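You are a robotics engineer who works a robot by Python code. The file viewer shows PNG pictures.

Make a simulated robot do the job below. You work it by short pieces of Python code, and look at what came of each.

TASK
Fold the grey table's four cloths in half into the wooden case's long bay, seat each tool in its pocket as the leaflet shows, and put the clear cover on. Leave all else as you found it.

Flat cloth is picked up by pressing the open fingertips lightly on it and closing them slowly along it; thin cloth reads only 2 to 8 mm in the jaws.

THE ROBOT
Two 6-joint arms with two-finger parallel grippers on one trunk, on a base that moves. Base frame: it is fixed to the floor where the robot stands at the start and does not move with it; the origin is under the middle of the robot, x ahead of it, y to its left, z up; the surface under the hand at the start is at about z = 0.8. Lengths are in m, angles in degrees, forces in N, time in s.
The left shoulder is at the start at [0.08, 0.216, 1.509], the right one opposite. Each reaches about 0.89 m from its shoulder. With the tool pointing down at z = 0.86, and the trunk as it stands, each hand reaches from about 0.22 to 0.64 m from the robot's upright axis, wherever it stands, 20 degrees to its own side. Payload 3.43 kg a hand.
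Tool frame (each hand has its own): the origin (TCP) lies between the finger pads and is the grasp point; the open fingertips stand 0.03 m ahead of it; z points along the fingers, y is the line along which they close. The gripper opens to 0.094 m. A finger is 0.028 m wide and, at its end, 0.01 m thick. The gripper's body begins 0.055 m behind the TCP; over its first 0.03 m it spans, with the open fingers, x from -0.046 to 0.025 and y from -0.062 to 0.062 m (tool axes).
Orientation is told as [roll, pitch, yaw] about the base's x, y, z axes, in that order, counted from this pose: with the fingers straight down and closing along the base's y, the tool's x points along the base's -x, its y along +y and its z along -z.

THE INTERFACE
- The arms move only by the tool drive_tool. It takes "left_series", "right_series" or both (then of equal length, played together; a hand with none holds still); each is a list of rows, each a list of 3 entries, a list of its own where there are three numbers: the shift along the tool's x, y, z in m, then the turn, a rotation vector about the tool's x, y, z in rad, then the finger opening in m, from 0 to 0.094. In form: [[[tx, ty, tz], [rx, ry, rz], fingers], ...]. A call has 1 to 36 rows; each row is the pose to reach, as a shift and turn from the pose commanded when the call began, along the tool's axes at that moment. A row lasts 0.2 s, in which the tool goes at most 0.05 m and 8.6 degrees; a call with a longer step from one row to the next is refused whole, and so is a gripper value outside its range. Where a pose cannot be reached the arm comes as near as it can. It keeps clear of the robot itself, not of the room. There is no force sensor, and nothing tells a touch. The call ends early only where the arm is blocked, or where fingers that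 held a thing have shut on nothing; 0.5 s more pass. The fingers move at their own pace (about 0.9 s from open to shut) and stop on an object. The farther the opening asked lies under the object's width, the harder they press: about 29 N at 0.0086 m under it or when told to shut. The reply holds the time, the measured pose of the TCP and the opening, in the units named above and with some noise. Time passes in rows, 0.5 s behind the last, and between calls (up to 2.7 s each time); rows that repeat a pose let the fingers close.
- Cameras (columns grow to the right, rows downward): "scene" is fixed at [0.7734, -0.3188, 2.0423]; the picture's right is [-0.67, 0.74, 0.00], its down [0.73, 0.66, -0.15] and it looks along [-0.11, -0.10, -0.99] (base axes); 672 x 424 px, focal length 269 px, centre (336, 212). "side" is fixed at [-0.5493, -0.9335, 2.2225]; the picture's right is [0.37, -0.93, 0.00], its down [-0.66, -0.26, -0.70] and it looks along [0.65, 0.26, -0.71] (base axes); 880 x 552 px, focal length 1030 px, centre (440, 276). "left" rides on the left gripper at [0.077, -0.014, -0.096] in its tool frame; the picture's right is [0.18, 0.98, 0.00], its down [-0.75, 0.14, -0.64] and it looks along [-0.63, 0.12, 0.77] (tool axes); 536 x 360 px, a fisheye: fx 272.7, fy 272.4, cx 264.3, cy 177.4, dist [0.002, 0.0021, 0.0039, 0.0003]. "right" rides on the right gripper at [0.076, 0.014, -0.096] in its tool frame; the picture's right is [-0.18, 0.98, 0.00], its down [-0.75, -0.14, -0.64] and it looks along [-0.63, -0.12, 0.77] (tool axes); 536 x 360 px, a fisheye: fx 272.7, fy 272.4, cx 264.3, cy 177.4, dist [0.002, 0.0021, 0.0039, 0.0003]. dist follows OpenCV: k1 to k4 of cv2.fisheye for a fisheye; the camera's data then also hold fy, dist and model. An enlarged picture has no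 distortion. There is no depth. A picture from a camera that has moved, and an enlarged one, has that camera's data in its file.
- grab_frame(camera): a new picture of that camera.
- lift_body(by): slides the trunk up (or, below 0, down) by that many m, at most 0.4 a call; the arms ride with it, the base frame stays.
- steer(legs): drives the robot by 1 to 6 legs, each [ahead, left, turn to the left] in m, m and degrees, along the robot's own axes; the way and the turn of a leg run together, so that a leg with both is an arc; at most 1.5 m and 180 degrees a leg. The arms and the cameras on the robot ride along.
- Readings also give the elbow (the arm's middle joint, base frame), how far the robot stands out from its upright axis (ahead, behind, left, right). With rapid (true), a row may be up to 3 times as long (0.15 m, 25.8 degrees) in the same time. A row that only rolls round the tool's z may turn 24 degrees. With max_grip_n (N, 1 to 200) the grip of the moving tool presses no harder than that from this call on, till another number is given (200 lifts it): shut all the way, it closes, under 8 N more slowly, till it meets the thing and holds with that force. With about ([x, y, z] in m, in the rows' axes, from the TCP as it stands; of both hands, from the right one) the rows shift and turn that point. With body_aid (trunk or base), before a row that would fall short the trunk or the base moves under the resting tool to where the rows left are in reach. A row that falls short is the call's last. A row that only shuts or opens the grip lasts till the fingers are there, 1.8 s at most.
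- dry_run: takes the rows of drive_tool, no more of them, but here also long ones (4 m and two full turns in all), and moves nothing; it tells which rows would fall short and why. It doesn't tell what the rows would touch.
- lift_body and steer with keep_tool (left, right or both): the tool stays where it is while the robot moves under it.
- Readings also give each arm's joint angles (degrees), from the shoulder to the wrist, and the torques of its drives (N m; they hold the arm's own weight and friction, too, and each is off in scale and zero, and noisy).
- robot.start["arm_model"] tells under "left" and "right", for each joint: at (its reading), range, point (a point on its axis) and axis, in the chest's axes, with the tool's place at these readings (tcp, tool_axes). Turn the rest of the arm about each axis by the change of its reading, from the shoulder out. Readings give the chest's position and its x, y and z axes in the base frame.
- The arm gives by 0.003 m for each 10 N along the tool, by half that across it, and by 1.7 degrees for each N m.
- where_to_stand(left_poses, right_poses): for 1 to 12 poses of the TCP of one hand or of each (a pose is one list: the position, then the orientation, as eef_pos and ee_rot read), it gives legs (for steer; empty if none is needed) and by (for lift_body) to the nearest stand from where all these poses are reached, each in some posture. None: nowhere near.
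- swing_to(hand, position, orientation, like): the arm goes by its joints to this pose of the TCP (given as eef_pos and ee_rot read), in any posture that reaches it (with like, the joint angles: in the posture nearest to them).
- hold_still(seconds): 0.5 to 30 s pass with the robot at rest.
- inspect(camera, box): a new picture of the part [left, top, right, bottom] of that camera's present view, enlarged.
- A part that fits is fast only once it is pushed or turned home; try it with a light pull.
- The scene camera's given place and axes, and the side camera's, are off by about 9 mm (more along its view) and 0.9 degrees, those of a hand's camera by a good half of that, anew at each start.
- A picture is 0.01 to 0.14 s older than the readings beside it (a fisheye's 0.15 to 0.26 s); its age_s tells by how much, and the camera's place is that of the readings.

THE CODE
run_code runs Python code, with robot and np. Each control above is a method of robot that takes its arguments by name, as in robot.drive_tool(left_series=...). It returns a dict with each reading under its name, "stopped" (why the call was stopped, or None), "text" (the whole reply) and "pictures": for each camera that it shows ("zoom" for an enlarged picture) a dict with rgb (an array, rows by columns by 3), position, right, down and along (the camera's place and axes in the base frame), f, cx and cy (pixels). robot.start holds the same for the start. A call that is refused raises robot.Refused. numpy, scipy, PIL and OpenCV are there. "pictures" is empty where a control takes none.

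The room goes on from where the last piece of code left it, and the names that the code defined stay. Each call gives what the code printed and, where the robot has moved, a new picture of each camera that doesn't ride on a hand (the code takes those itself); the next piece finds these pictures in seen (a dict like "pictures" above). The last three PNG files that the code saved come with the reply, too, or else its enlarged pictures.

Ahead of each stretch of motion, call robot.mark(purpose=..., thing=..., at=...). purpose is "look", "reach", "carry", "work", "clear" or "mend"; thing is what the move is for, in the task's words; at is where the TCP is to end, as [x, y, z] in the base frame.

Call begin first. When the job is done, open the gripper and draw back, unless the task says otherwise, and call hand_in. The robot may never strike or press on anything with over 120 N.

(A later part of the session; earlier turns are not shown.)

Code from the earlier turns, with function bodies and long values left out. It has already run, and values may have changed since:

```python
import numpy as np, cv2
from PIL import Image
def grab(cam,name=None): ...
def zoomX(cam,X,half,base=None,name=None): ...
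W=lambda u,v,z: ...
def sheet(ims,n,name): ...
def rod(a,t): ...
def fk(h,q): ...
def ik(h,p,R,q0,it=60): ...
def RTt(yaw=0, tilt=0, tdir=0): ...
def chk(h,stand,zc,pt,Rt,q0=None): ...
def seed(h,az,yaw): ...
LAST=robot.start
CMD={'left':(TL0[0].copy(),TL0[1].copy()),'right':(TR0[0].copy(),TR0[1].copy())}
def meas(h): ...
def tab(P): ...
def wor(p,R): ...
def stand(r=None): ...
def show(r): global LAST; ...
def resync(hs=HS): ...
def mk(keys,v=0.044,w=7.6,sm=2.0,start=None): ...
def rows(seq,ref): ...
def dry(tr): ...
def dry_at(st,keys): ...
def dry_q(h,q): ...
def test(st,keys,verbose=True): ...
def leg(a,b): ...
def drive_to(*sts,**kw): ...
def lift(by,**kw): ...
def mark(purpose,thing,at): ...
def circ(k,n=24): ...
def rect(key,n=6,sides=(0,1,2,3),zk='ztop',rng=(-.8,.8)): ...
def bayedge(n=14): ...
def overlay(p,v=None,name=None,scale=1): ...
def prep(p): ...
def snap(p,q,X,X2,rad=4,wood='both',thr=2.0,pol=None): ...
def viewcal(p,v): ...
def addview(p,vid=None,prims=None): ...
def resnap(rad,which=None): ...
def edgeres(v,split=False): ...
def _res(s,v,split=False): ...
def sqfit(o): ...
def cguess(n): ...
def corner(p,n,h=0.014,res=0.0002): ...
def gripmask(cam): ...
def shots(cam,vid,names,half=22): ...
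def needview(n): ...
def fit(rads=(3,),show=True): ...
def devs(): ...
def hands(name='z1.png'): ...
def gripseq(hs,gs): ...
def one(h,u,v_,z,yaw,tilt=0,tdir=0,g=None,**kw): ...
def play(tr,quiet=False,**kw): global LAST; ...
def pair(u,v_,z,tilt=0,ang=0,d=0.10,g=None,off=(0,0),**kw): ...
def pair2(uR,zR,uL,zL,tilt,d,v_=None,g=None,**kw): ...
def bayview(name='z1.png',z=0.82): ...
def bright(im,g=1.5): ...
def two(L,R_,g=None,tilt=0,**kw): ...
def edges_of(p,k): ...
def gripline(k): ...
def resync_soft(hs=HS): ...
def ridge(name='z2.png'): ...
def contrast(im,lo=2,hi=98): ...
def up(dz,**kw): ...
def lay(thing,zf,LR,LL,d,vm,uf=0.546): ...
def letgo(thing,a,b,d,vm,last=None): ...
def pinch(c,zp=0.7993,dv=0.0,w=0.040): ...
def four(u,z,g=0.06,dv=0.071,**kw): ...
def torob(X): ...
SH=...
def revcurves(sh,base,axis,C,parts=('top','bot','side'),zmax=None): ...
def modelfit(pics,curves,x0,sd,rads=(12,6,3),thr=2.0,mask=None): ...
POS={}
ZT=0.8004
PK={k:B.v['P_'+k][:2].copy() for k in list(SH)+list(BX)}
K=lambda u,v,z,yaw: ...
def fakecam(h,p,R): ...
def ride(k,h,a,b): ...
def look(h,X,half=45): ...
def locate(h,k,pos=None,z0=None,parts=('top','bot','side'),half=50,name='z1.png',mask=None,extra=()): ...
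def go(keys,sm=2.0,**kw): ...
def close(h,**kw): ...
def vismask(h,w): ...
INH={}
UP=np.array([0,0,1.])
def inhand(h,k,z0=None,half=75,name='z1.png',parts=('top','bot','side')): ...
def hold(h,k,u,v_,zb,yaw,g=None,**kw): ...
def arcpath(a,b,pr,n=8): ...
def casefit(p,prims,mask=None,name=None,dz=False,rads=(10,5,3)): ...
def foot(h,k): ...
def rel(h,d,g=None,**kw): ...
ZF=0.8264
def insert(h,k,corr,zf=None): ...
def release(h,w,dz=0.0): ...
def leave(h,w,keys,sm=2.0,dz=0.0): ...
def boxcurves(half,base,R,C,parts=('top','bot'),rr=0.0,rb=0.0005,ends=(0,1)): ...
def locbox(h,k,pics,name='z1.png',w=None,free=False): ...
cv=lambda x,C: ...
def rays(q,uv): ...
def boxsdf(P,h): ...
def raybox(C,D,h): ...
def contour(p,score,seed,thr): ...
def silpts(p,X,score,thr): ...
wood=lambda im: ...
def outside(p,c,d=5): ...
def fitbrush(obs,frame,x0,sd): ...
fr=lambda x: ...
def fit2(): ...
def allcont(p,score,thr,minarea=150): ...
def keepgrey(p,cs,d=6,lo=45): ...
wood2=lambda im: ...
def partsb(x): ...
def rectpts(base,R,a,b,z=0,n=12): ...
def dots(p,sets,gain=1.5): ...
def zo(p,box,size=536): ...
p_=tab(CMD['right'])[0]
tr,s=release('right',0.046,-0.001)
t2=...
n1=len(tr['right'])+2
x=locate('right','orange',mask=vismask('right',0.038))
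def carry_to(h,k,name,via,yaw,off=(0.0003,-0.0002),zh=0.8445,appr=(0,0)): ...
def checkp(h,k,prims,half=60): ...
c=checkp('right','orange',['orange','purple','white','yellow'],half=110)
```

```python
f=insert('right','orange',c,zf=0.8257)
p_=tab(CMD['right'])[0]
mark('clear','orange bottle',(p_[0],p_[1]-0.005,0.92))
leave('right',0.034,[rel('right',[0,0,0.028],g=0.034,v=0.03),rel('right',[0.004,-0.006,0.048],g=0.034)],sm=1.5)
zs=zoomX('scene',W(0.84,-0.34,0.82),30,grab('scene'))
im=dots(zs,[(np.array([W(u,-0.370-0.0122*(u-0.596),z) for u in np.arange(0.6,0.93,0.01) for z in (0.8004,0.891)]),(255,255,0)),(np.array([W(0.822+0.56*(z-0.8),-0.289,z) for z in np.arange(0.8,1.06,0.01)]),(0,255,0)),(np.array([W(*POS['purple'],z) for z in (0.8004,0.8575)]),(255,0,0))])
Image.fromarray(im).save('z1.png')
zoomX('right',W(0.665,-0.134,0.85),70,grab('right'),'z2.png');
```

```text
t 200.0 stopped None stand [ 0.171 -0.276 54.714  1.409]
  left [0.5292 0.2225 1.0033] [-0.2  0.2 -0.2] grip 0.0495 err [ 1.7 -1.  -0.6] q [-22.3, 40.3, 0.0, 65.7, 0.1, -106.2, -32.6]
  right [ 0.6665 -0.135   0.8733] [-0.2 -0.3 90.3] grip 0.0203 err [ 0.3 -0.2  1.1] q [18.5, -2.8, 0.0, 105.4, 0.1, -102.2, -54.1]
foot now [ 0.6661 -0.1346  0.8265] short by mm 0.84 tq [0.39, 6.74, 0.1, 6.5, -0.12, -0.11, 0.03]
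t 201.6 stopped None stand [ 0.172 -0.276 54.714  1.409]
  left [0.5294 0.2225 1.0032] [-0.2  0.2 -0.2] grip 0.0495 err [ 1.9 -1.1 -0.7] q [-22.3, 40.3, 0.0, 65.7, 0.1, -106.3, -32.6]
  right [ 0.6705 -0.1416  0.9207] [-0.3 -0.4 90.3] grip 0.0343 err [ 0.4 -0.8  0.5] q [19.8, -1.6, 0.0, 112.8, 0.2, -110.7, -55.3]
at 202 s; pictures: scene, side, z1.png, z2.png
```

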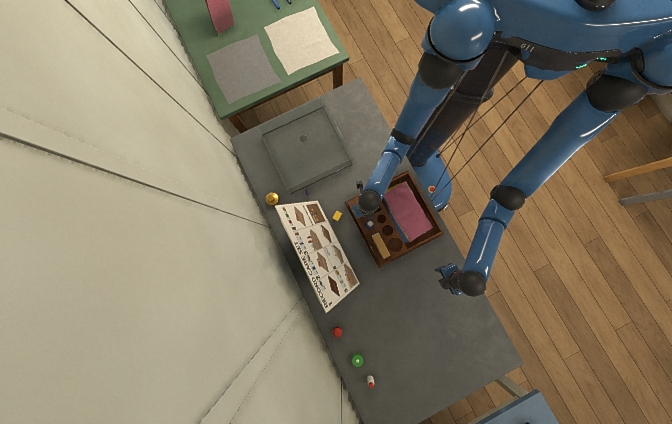

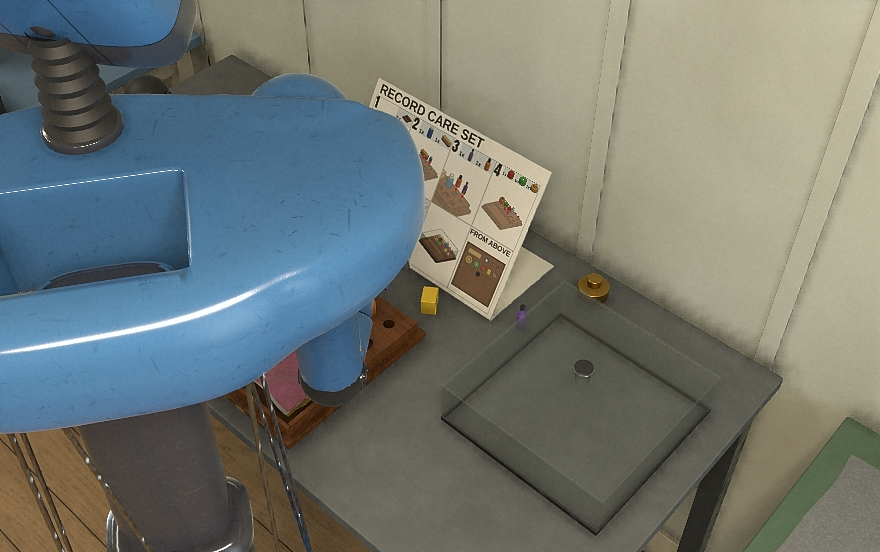

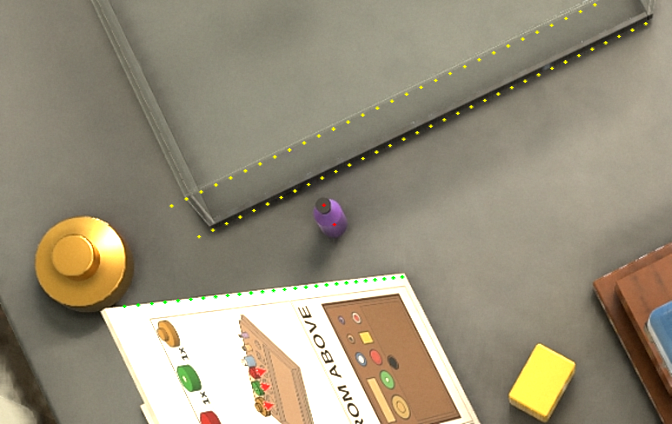

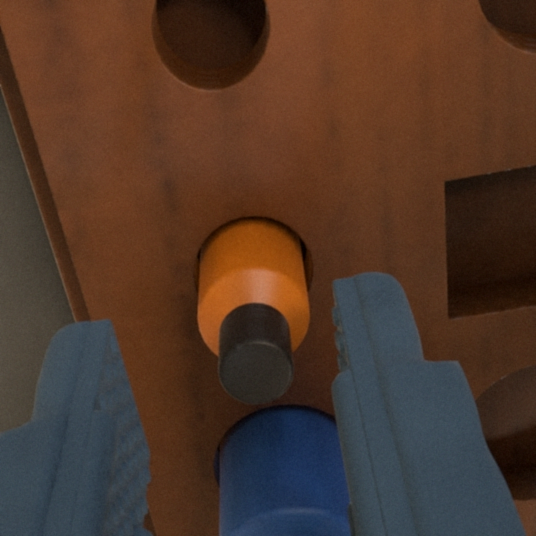

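```python
mark('reach','purple bottle',(*POS['purple'],0.8475))
go([one('right',0.775,-0.318,0.888,90,g=0.032),one('right',0.838,-0.339,0.880,90,g=0.032),one('right',*POS['purple'],0.869,90,g=0.032,n=1.3)],sm=2.0)
x=locate('right','purple',mask=vismask('right',0.032))
grab('right','z2.png');
```

```text
t 204.0 stopped None stand [ 0.172 -0.276 54.714  1.409]
  left [0.5294 0.2224 1.0031] [-0.2  0.2 -0.2] grip 0.0495 err [ 1.8 -1.2 -0.8] q [-22.3, 40.3, 0.0, 65.7, 0.1, -106.3, -32.6]
  right [ 0.8469 -0.3408  0.8988] [-0.2  0.  89.9] grip 0.0316 err [ 0.4  0.  -0.2] q [55.4, 15.8, 0.0, 86.8, 0.1, -102.5, -90.5]
purple seen at [ 0.8476 -0.3416] diff mm [ 1.1 -0.8] n 42 med 0.56 px inl 0.88
at 204 s; pictures: scene, side, z1.png, z2.png
```

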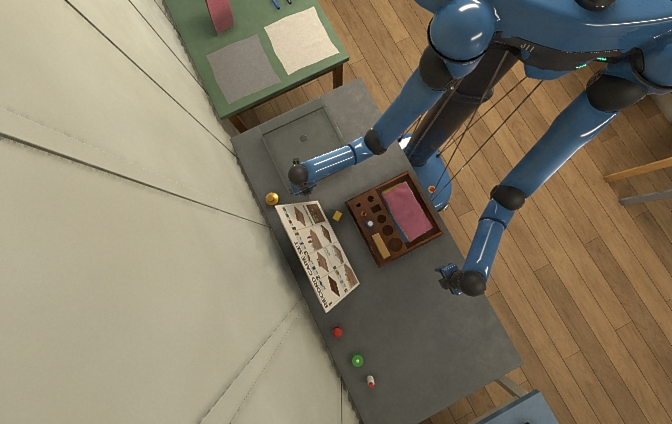

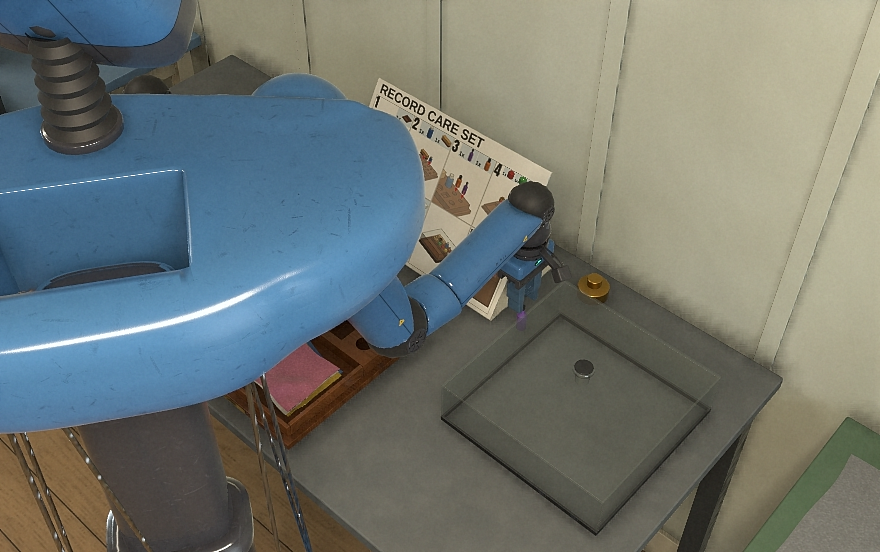

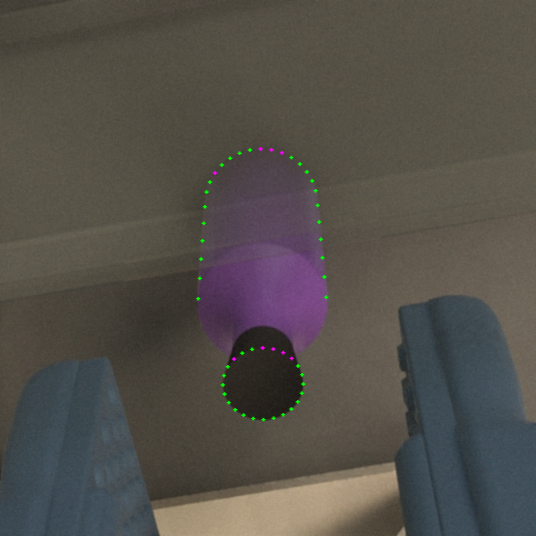

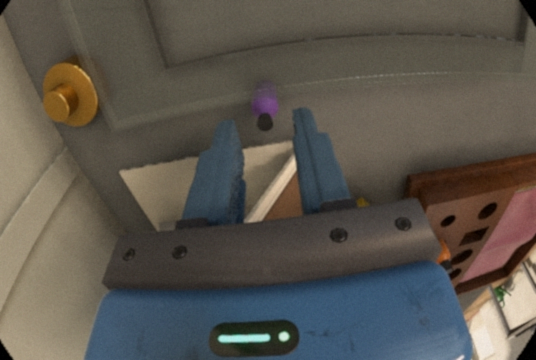

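```python
POS['purple']=x.copy()
mark('reach','purple bottle',(*x,0.849))
go([one('right',x[0]-0.0004,x[1]+0.0003,0.853,90,g=0.030,v=0.02),one('right',x[0]-0.0004,x[1]+0.0003,0.819,90,g=0.028,v=0.016)],sm=1.5)
close('right')
xi=inhand('right','purple',z0=ZT)
```

```text
t 205.4 stopped None stand [ 0.172 -0.276 54.714  1.409]
  left [0.5296 0.2224 1.0031] [-0.2  0.2 -0.2] grip 0.0495 err [ 2.  -1.1 -0.8] q [-22.3, 40.3, 0.0, 65.7, 0.1, -106.3, -32.6]
  right [ 0.848  -0.3414  0.8483] [-0.2  0.  89.8] grip 0.0285 err [ 0.8 -0.  -0.7] q [55.5, 15.8, 0.0, 77.9, 0.0, -93.5, -90.6]
t 206.4 stopped None stand [ 0.172 -0.276 54.714  1.409]
  left [0.5296 0.2224 1.0032] [-0.2  0.2 -0.2] grip 0.0495 err [ 2.  -1.1 -0.7] q [-22.3, 40.3, 0.0, 65.7, 0.1, -106.3, -32.6]
  right [ 0.8484 -0.3412  0.8491] [-0.2  0.  89.8] grip 0.0168 err [1.2 0.1 0.1] q [55.4, 15.8, 0.0, 77.9, 0.0, -93.6, -90.6]
purple in hand mm [9.000e-01 2.000e-02 4.862e+01] H 0.0574 n 28 med 0.44 px inl 0.82
at 206 s; pictures: scene, side, z1.png
```

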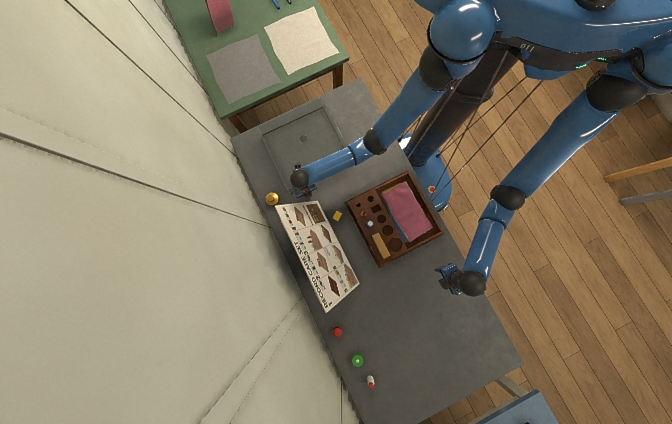

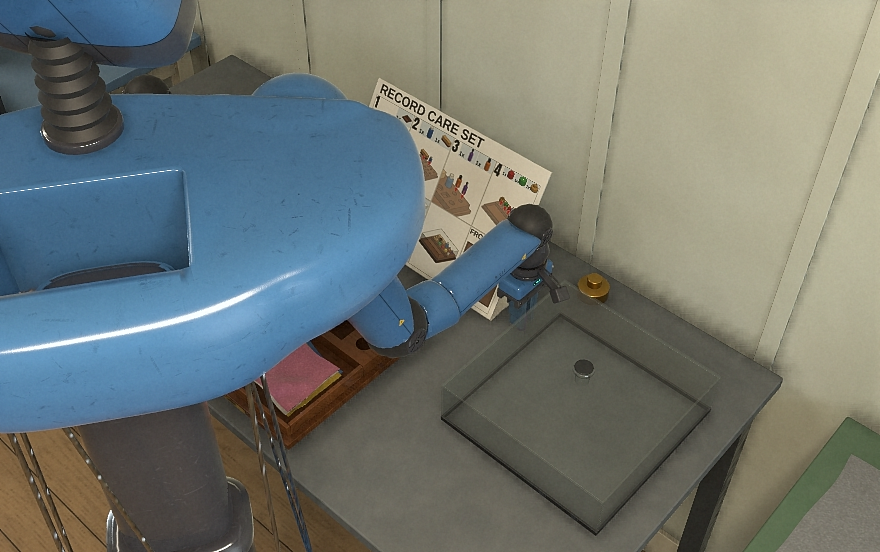

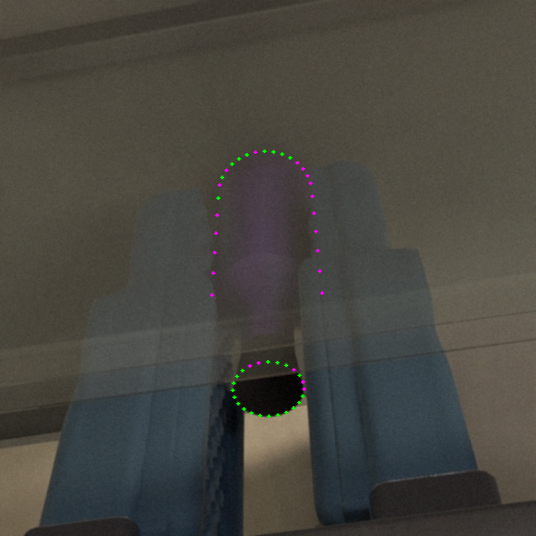

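```python
carry_to('right','purple','purple bottle',[(0.843,-0.340,0.835,90,dict(v=0.03)),(0.785,-0.325,0.858,90),(0.68,-0.198,0.860,90)],90,off=(0.0005,-0.0007),appr=(0.001,-0.002))
c=checkp('right','purple',['purple','white','yellow'],half=110)
```

```text
t 209.0 stopped None stand [ 0.172 -0.276 54.714  1.409]
  left [0.5293 0.2225 1.0032] [-0.2  0.2 -0.2] grip 0.0495 err [ 1.8 -1.1 -0.7] q [-22.3, 40.3, 0.0, 65.7, 0.1, -106.3, -32.6]
  right [ 0.6662 -0.1818  0.8926] [-0.2  0.  89.8] grip 0.0168 err [ 0.4 -0.3 -0.5] q [25.2, -6.3, 0.0, 112.5, -0.1, -106.0, -60.4]
purple in hand mm [ 0.79  0.07 48.62] H 0.0574 n 31 med 0.41 px inl 0.94
foot - pocket mm [ 0.37 -0.69] z 0.8441 tilt [0.01 0.03]
case offset mm [ 1.   -0.98 -0.  ] deg 0.04 n 49 med 0.22 px inl 0.98
correction mm [ 0.64 -0.29]
at 209 s; pictures: scene, side, z1.png, z2.png
```

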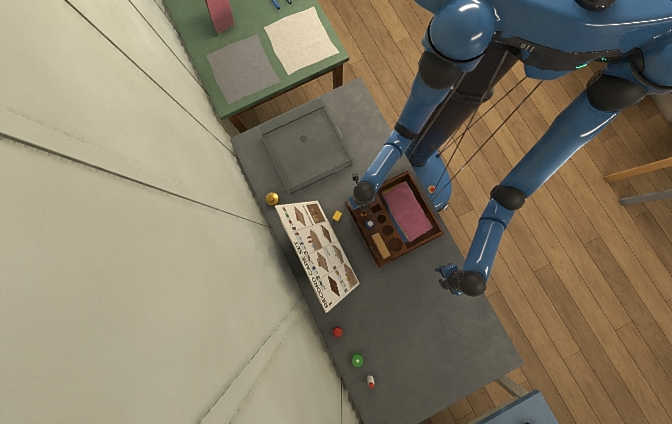

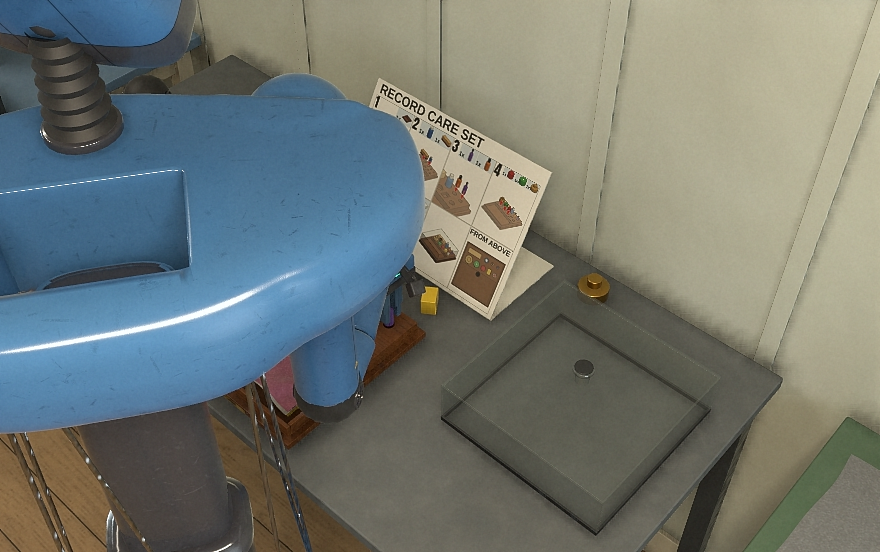

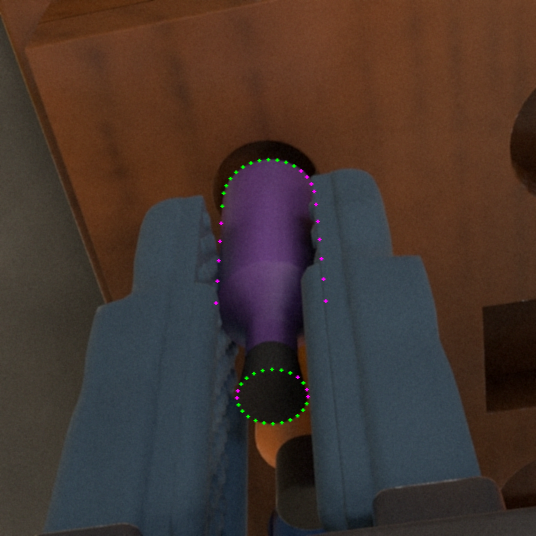

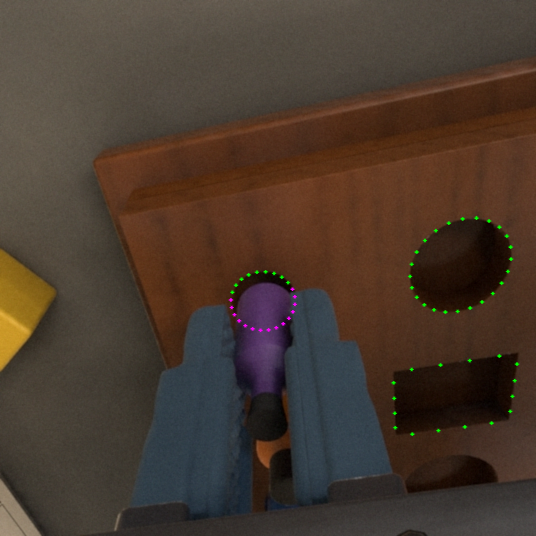

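```python
f=insert('right','purple',c,zf=0.8257)
p_=tab(CMD['right'])[0]
mark('clear','purple bottle',(p_[0],p_[1]-0.005,0.925))
leave('right',0.030,[rel('right',[0,0,0.032],g=0.030,v=0.03),rel('right',[0.005,-0.006,0.051],g=0.032)],sm=1.5)
zoomX('right',W(0.665,-0.17,0.85),70,grab('right'),'z2.png');
bx,by=POS['brass']
for tl in (10,13):
    ks=[one('right',0.76,-0.30,0.900,55,5,0,g=0.04),one('right',0.84,-0.375,0.915,15,tl,0,g=0.04),one('right',0.985,by,0.912,0,tl,0,g=0.044),one('right',bx,by,0.86,0,tl,0,g=0.044),one('right',bx,by,0.829,0,tl,0,g=0.04),
        one('right',bx,by,0.93,0,tl,0),one('right',0.82,-0.37,0.935,0,tl,0),one('right',0.765,-0.30,0.92,10,tl,10),one('right',0.75,-0.10,0.905,30,tl,30),one('right',0.71,0.02,0.906,45,tl,45),one('right',0.603,0.048,0.90,55,tl,55),one('right',0.603,0.048,0.855,55,tl,55)]
    print(tl,dry(mk(ks))[:600])
    test(stand(),ks)
```

```text
t 210.4 stopped None stand [ 0.172 -0.276 54.714  1.409]
  left [0.5295 0.2224 1.0032] [-0.2  0.2 -0.2] grip 0.0495 err [ 1.9 -1.2 -0.7] q [-22.3, 40.3, 0.0, 65.7, 0.1, -106.3, -32.6]
  right [ 0.6667 -0.1822  0.8751] [-0.2  0.  89.8] grip 0.0164 err [ 0.3 -0.4  0.3] q [25.3, -6.7, 0.0, 109.7, -0.1, -102.9, -60.5]
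foot now [ 0.6664 -0.1828  0.8264] short by mm 0.66 tq [0.02, 6.93, 0.07, 6.32, -0.05, 0.07, 0.06]
t 212.5 stopped None stand [ 0.172 -0.276 54.714  1.409]
  left [0.5294 0.2225 1.0032] [-0.2  0.2 -0.2] grip 0.0495 err [ 1.9 -1.1 -0.7] q [-22.3, 40.3, 0.0, 65.7, 0.1, -106.3, -32.6]
  right [ 0.6717 -0.1886  0.9256] [-0.3 -0.1 90. ] grip 0.0324 err [ 0.3 -0.9 -0.2] q [26.8, -5.0, 0.0, 117.3, -0.1, -111.9, -62.2]
10 every row is in reach
(np.float64(0.17178499351094767), np.float64(-0.27610238319225655), np.float64(54.71424487436277), 1.4089) every row is in reach
    [([49, 0, 112, -1, -107, -49], 0.0)]
    [([60, 10, 102, 1, -103, -20], 0.0)]
    [([60, 34, 65, 1, -89, -5], 0.0)]
    [([60, 39, 47, 1, -76, -5], 0.0)]
    [([60, 42, 36, 1, -68, -6], 0.0)]
    [([60, 38, 61, 1, -89, -5], 0.0)]
    [([60, 8, 109, 1, -107, -5], 0.0)]
    [([50, -1, 117, 1, -106, -5], 0.0)]
    [([21, 6, 105, -1, -102, 4], 0.0)]
    [([6, 14, 96, -1, -100, 4], 0.0)]
    [([-7, 8, 103, -1, -101, 7], 0.0)]
    [([-7, 7, 96, -1, -93, 7], 0.0)]
13 every row is in reach
(np.float64(0.17178499351094767), np.float64(-0.27610238319225655), np.float64(54.71424487436277), 1.4089) every row is in reach
    [([49, 0, 112, -1, -107, -49], 0.0)]
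    [([60, 8, 105, 1, -100, -20], 0.0)]
    [([60, 32, 69, 1, -87, -5], 0.0)]
    [([60, 36, 52, 1, -75, -6], 0.0)]
    [([60, 38, 43, 1, -68, -6], 0.0)]
    [([60, 35, 65, 1, -88, -5], 0.0)]
    [([60, 6, 111, 1, -104, -5], 0.0)]
    [([50, -3, 119, 1, -103, -5], 0.0)]
    [([21, 5, 107, -1, -99, 4], 0.0)]
    [([6, 12, 98, -1, -97, 4], 0.0)]
    [([-8, 6, 105, -2, -98, 7], 0.0)]
    [([-8, 5, 98, -2, -90, 7], 0.0)]
at 213 s; pictures: scene, side, z2.png
```

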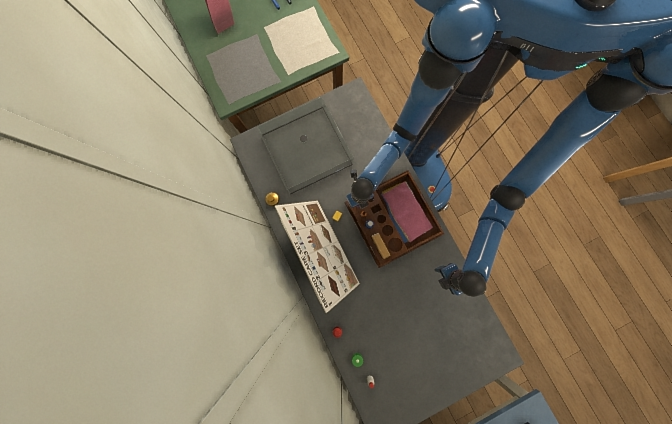

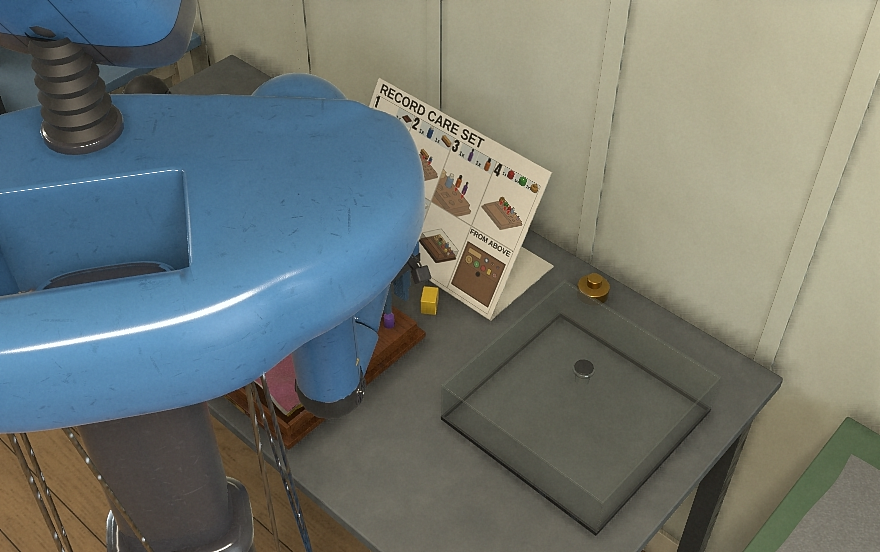

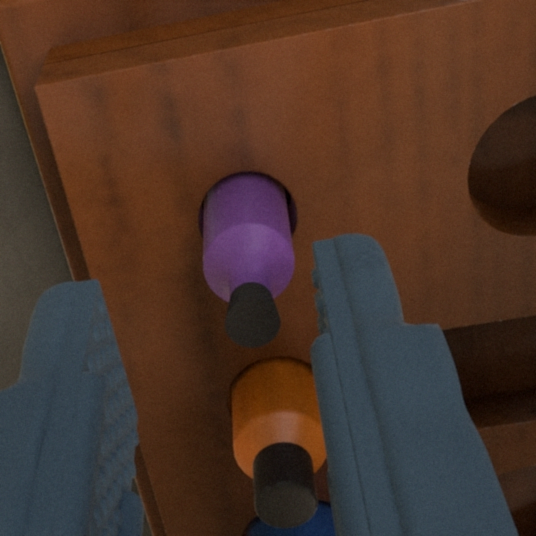

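```python
mark('reach','brass weight',(bx-0.005,by,0.858))
go([one('right',0.76,-0.295,0.906,52,5,0,g=0.04),one('right',0.84,-0.375,0.918,12,10,0,g=0.044),one('right',0.975,by,0.914,0,10,0,g=0.046),one('right',bx,by,0.885,0,10,0,g=0.046,v=0.03),one('right',bx,by,0.860,0,10,0,g=0.046,n=1.5)],sm=2.0)
x=locate('right','brass',mask=vismask('right',0.046),half=70)
grab('right','z2.png');
```

```text
t 216.8 stopped None stand [ 0.172 -0.276 54.714  1.409]
  left [0.5296 0.2224 1.0031] [-0.2  0.2 -0.2] grip 0.0495 err [ 2.  -1.1 -0.8] q [-22.3, 40.3, 0.0, 65.7, 0.1, -106.3, -32.6]
  right [ 0.9992 -0.3875  0.8899] [  0.  -10.2   0. ] grip 0.0445 err [0.7 0.1 0.4] q [59.9, 39.0, 0.0, 47.1, 0.9, -75.9, -5.4]
brass seen at [ 1.0058 -0.388 ] diff mm [ 2.1 -0.4] n 47 med 1.15 px inl 0.55
at 217 s; pictures: scene, side, z1.png, z2.png
```

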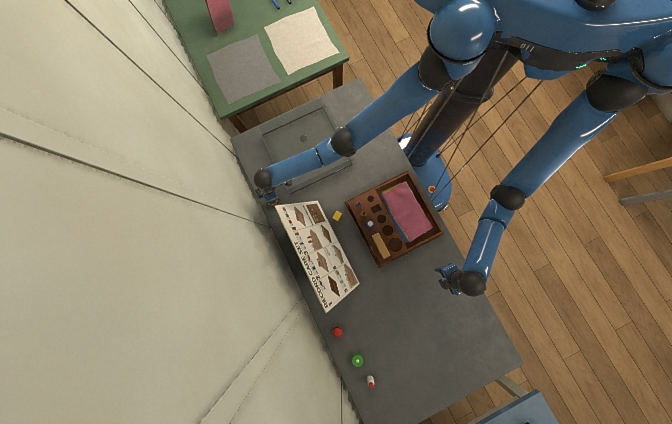

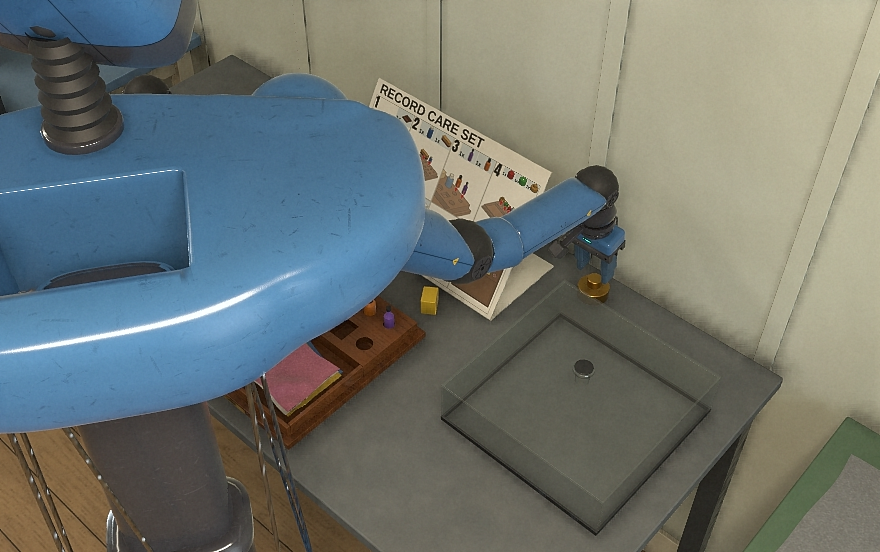

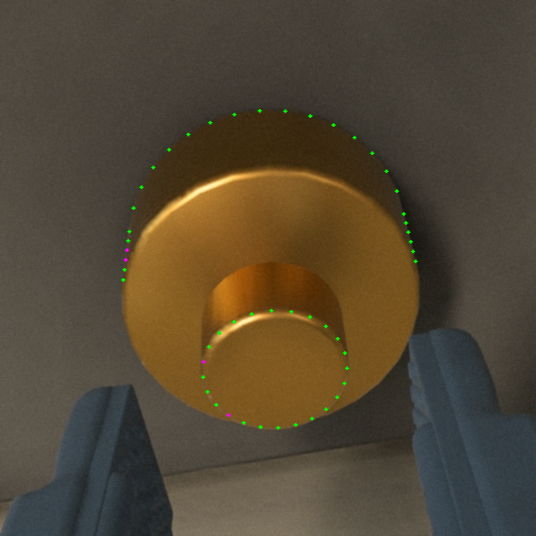

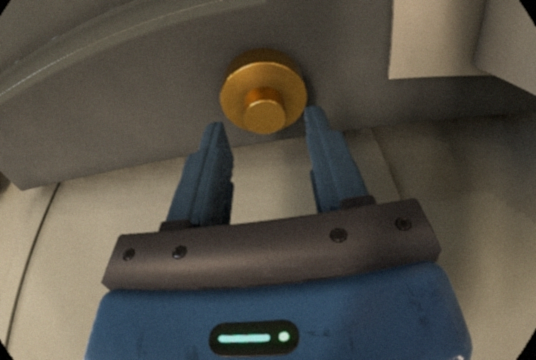

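```python
def ringc(base,axis,C,r,h,a0,a1,n):
    d=C-base; e1=d-axis*(d@axis); e1/=np.linalg.norm(e1); e2=np.cross(axis,e1); a=np.radians(np.linspace(a0,a1,n))
    f=lambda a:base+axis*h+r*(np.cos(a)[:,None]*e1+np.sin(a)[:,None]*e2); return f(a),f(a+.02)
def brassc(base,axis,C,R,hb,r,H):
    o=[ringc(base,axis,C,R-0.0003,0.0005,-60,60,13),ringc(base,axis,C,R-0.0003,hb-0.0005,85,150,10),ringc(base,axis,C,R-0.0003,hb-0.0005,-150,-85,10),ringc(base,axis,C,r,hb,-60,60,9),ringc(base,axis,C,r-0.0003,H-0.0005,90,270,13)]
    return np.concatenate([a for a,b in o]),np.concatenate([b for a,b in o])
pb=look('right',W(1.005,-0.388,0.82),60); zd=zoomX('side',W(1.005,-0.388,0.82),22,grab('side'))
y,info,ims=modelfit([pb],lambda y,C:brassc(W(y[0],y[1],ZT),UP,C,*y[2:6]),[1.0055,-0.388,0.0298,0.024,0.0138,0.042],[.003,.003,.0002,.002,.001,.002],(10,6,4),thr=1.0)
print(np.round(y,4),info)
y2,info,ims2=modelfit([zd],lambda y,C:brassc(W(y[0],y[1],ZT),UP,C,*y[2:6]),[1.004,-0.388,0.0298,0.024,0.0138,0.042],[.003,.003,.001,.002,.001,.002],(14,8,5),thr=1.0)
print(np.round(y2,4),info); sheet(ims+ims2,2,'z1.png')
```

```text
[ 1.0053 -0.388   0.0298  0.0237  0.0143  0.0429] n 50 med 0.43 px inl 0.86
[ 1.0025 -0.3884  0.0296  0.0245  0.0113  0.0465] n 50 med 1.03 px inl 0.68
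at 217 s; pictures: z1.png
```

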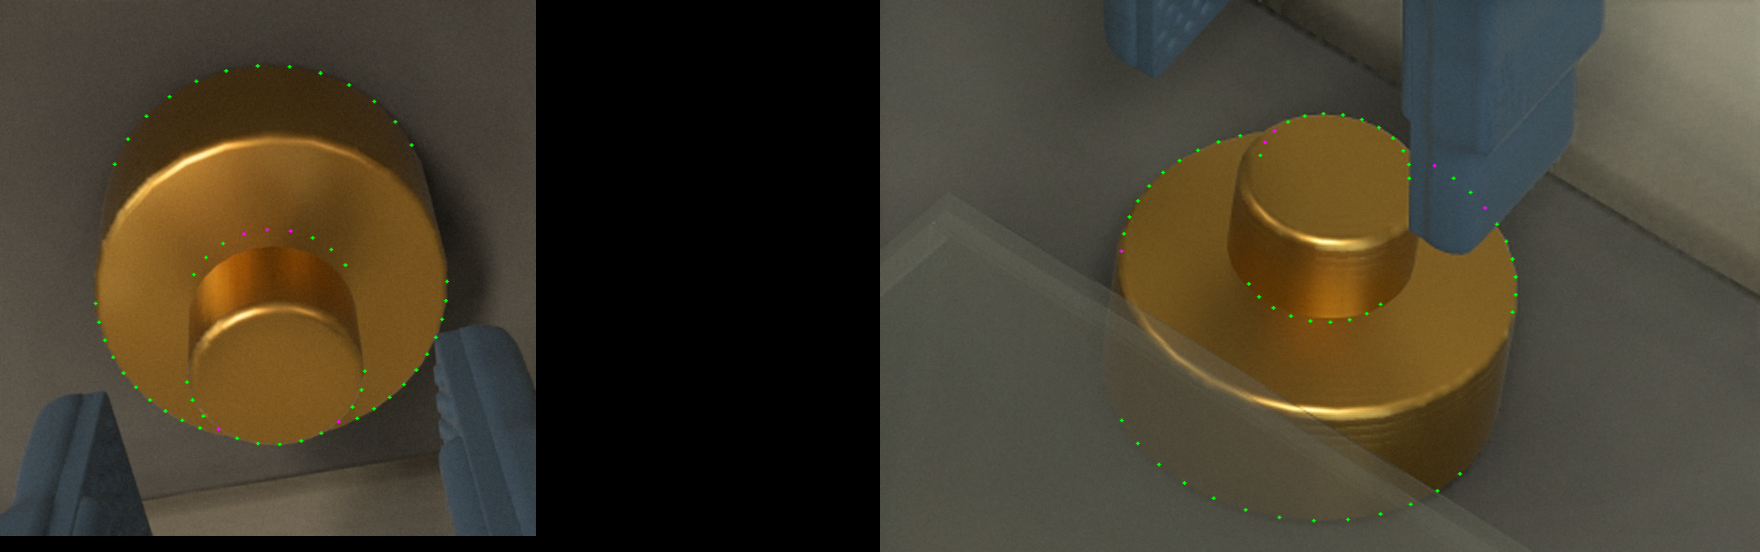

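```python
def torus_sil(base,axis,C,R,h,rr,a0,a1,n,sgn=1):
    d=C-base; e1=d-axis*(d@axis); e1/=np.linalg.norm(e1); e2=np.cross(axis,e1); a=np.radians(np.linspace(a0,a1,n))
    def f(a):
        er=np.cos(a)[:,None]*e1+np.sin(a)[:,None]*e2; c=base+axis*(h-sgn*rr)+(R-rr)*er; v=C-c; vr=(v*er).sum(1); vz=v@axis
        nr=vz/np.hypot(vr,vz); nz=-vr/np.hypot(vr,vz); return c+rr*(nr[:,None]*er+nz[:,None]*axis)
    return f(a),f(a+.02)
def brassc(base,axis,C,R,hb,r,H,rr=0.002):
    o=[torus_sil(base,axis,C,R,0,0.001,-60,60,13,-1),torus_sil(base,axis,C,R,hb,rr,85,140,10),torus_sil(base,axis,C,R,hb,rr,-140,-85,10),ringc(base,axis,C,r,hb,-60,60,13),torus_sil(base,axis,C,r,H,rr,90,270,13)]
    return np.concatenate([a for a,b in o]),np.concatenate([b for a,b in o])
y,info,ims=modelfit([pb],lambda y,C:brassc(W(y[0],y[1],ZT),UP,C,*y[2:6]),[1.0048,-0.388,0.0298,0.0265,0.0138,0.044],[.003,.003,.0002,.002,.001,.002],(10,6,4),thr=1.0)
print(np.round(y,4),info)
y2,info,ims2=modelfit([zd],lambda y,C:brassc(W(y[0],y[1],ZT),UP,C,*y[2:6]),[1.003,-0.388,0.0298,0.0265,0.0138,0.044],[.003,.003,.001,.002,.0003,.002],(10,8,5),thr=1.0)
print(np.round(y2,4),info); sheet(ims+ims2,2,'z1.png')
```

```text
[ 1.005  -0.3879  0.0293  0.0255  0.0125  0.0459] n 55 med 0.53 px inl 0.75
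[ 1.0019 -0.3887  0.0287  0.0287  0.0138  0.0449] n 51 med 0.61 px inl 0.69
at 217 s; pictures: z1.png
```

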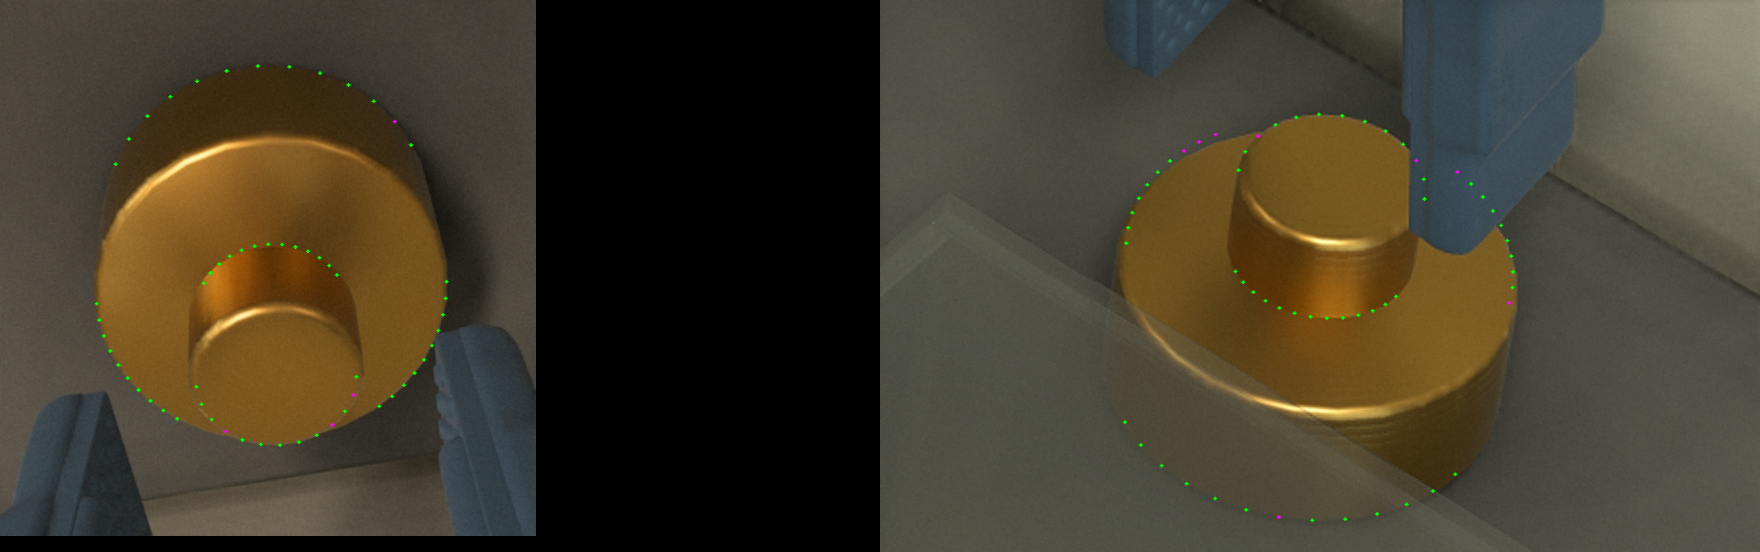

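```python
POS['brass']=np.array([1.0050,-0.3879]); yb=y.copy()
mark('reach','brass weight',(1.001,-0.388,0.861))
go([one('right',1.0052,-0.388,0.850,0,10,0,g=0.042,v=0.015),one('right',1.0056,-0.388,0.8312,0,10,0,g=0.040,v=0.012)],sm=1.5)
close('right')
def brass_inhand(z0=None):
    h='right'; tp,tR=meas(h)
    if z0 is not None: b0=(W(*POS['brass'],z0)-tp)@tR; a0=tR.T@UP
    else: b0,a0=INH['brass']
    e1=np.cross([0,1,0],a0); e1/=np.linalg.norm(e1); e2=np.cross(a0,e1)
    p=look(h,tp+tR@(b0+a0*0.02),70)
    cv=lambda x,C:brassc(tp+tR@(b0+x[0]*e1+x[1]*e2+x[2]*a0),tR@(a0+x[3]*e1)/np.hypot(1,x[3]),C,*yb[2:6])
    x,info,ims=modelfit([p],cv,np.zeros(4),[.002,.001,1e-5 if z0 else .0005,1e-5 if z0 else 0.01],(14,8,5,3),mask=vismask(h,LAST[h+'_grip_width']),thr=1.0)
    sheet(ims,1,'z1.png'); INH['brass']=(b0+x[0]*e1+x[1]*e2+x[2]*a0,(a0+x[3]*e1)/np.hypot(1,x[3])); print('change mm',np.round(x*1000,2),np.round(INH['brass'][0]*1000,2),info); return p
pbh=brass_inhand(ZT); print(LAST['right_joint torques'])
```

```text
t 218.0 stopped None stand [ 0.172 -0.276 54.714  1.409]
  left [0.5295 0.2224 1.0031] [-0.2  0.2 -0.2] grip 0.0495 err [ 1.9 -1.2 -0.8] q [-22.3, 40.3, 0.0, 65.7, 0.1, -106.3, -32.6]
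  right [ 1.001  -0.3875  0.8606] [  0.  -10.2   0. ] grip 0.0417 err [ 0.6  0.5 -0.1] q [59.9, 42.0, 0.0, 36.1, 1.0, -67.9, -5.5]
t 218.7 stopped None stand [ 0.172 -0.277 54.702  1.409]
  left [0.5297 0.2221 1.0033] [-0.2  0.2 -0.2] grip 0.0495 err [ 2.1 -1.5 -0.6] q [-22.3, 40.3, 0.0, 65.7, 0.1, -106.3, -32.6]
  right [ 1.0015 -0.3879  0.861 ] [  0.  -10.2   0. ] grip 0.0269 err [1.1 0.1 0.3] q [59.9, 42.0, 0.0, 36.1, 1.0, -67.9, -5.5]
change mm [-0.63  0.39 -0.   -0.  ] [ 8.08  0.25 60.06] n 26 med 0.69 px inl 0.73
[-1.14, 19.95, 0.07, 6.32, 0.16, -0.2, 0.07]
at 219 s; pictures: scene, side, z1.png
```

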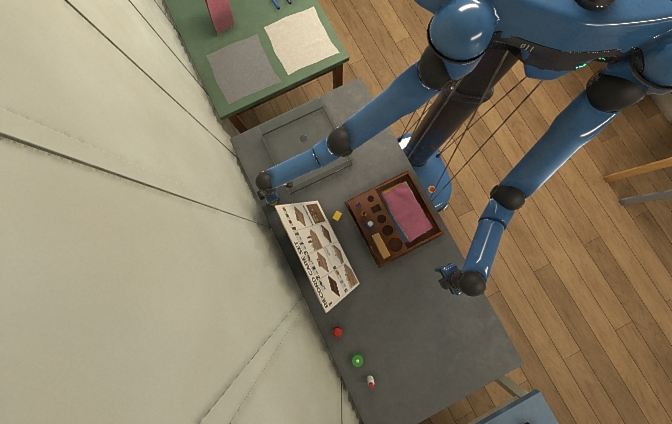

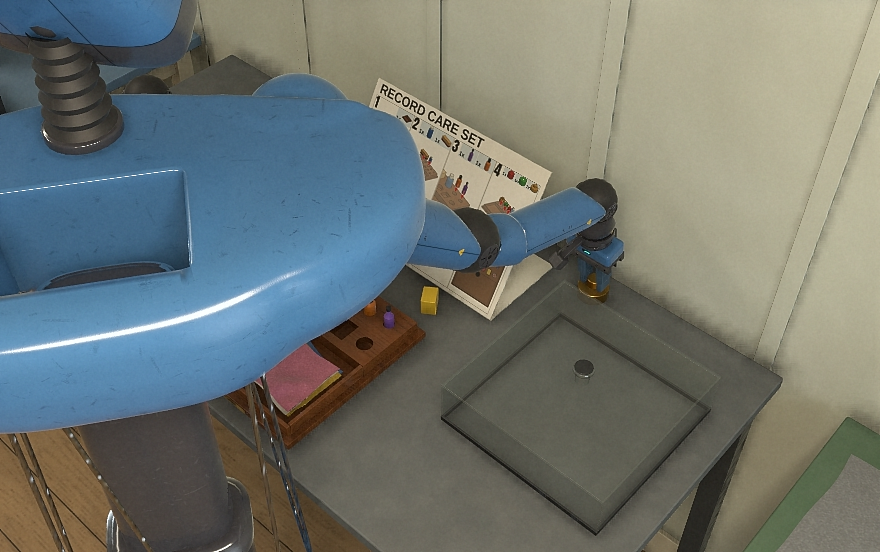

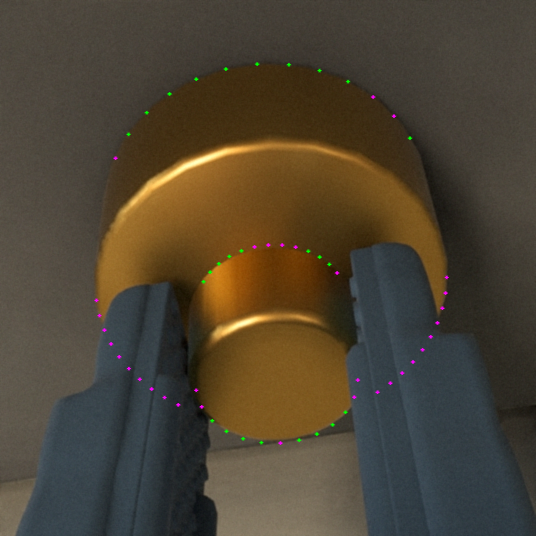

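```python
mark('carry','brass weight',(0.597,0.04,0.886))
go([hold('right','brass',1.004,-0.388,0.82,0,v=0.015),hold('right','brass',0.985,-0.382,0.908,0,v=0.035)],sm=2.0)
b_old=INH['brass']
pbh2=brass_inhand(); print(LAST['right_joint torques'],foot('right','brass'))
sheet([pbh['rgb'].astype(np.uint8),pbh2['rgb'].astype(np.uint8)],2,'z2.png')
```

```text
t 221.1 stopped None stand [ 0.173 -0.276 54.714  1.409]
  left [0.5304 0.2223 1.0029] [-0.2  0.3 -0.2] grip 0.0495 err [ 2.8 -1.3 -1. ] q [-22.3, 40.3, 0.0, 65.7, 0.1, -106.3, -32.6]
  right [ 0.9836 -0.3821  0.9684] [ -0.1 -10.1   0. ] grip 0.0269 err [ 1.3  0.1 -0.1] q [59.5, 34.8, 0.0, 68.8, 0.8, -93.5, -4.7]
change mm [ 0.58 -0.25 -2.86 60.8 ] [ 8.02  0.   62.98] n 33 med 0.46 px inl 0.91
[-0.11, 24.04, 0.12, 9.66, 0.01, 0.35, 0.09] (array([ 0.98682101, -0.38185445,  0.90497885]), array([3.63678804, 0.03421014]))
at 221 s; pictures: scene, side, z1.png, z2.png
```

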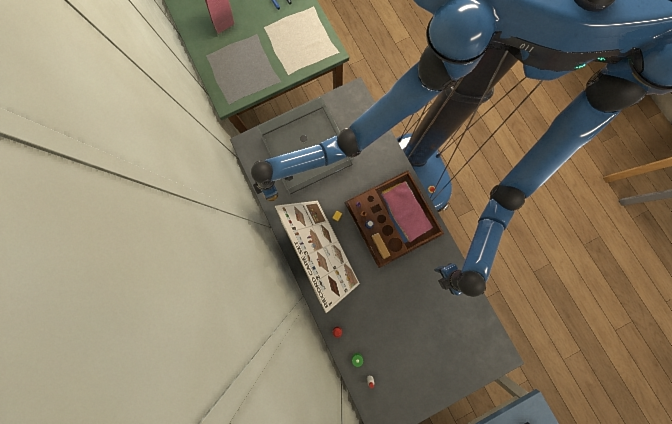

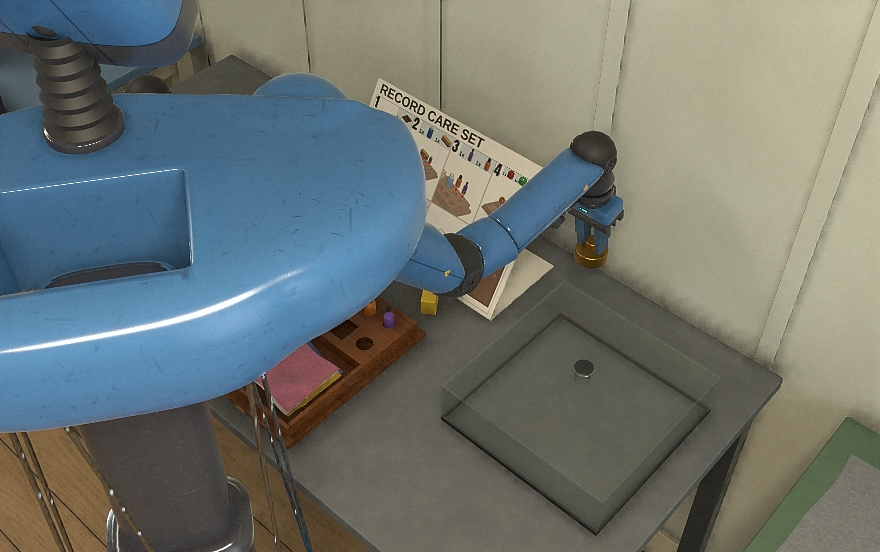

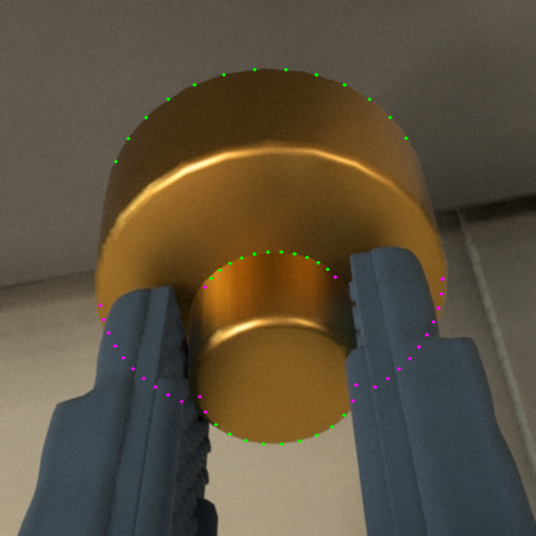

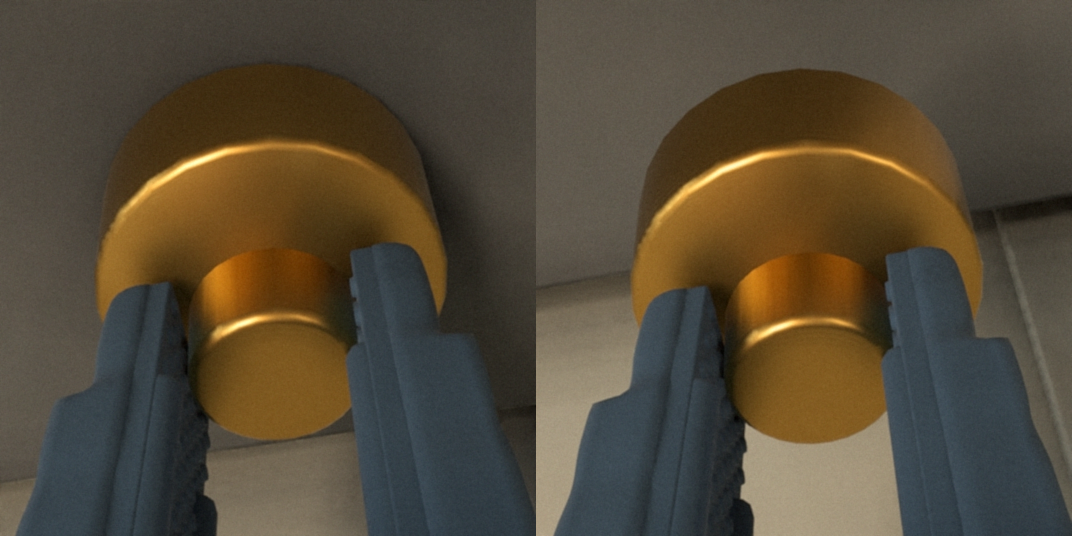

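```python
INH['brass']=b_old
carry_to('right','brass','brass weight',[(0.83,-0.368,0.909,0),(0.768,-0.295,0.903,10),(0.75,-0.10,0.882,30),(0.715,0.022,0.881,45),(0.612,0.0465,0.881,55),(0.604,0.0474,0.868,55,dict(v=0.02))],55,off=(0.0005,-0.0003))
p=look('right',W(*PK['brass'],0.845),90); pl=zoomX('left',W(*PK['brass'],0.85),50,grab('left'))
tp,tR=meas('right'); fb=tp+tR@INH['brass'][0]; ax=tR@INH['brass'][1]
def ringall(b,ax,r,h,n=36): return ringc(b,ax,b+np.array([1.,0,0]),r,h,0,350,n)[0]
sets=[(ringall(fb,ax,0.0295,0.0005),(255,255,0)),(ringall(W(*PK['brass'],0.8398),UP,0.0313,0),(0,255,0)),(ringall(W(*PK['green'],0.8398),UP,0.0243,0),(0,255,0))]
sheet([dots(p,sets),dots(pl,sets)],2,'z1.png'); f,t=foot('right','brass'); print(np.round(1000*(f[:2]-PK['brass']),2),f[2],t)
```

```text
t 225.5 stopped None stand [ 0.172 -0.276 54.714  1.409]
  left [0.5298 0.2229 1.0028] [-0.3  0.2 -0.2] grip 0.0495 err [ 2.3 -0.7 -1.1] q [-22.3, 40.3, 0.0, 65.7, 0.1, -106.3, -32.6]
  right [0.6021 0.045  0.9054] [ -0.1 -10.2  55.2] grip 0.0269 err [-0.1 -0.1  0.4] q [-7.3, 7.2, 0.0, 99.2, -1.3, -96.2, 6.5]
[ 0.06 -0.15] 0.8448112378005022 [0.00281844 0.06955676]
at 226 s; pictures: scene, side, z1.png
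```

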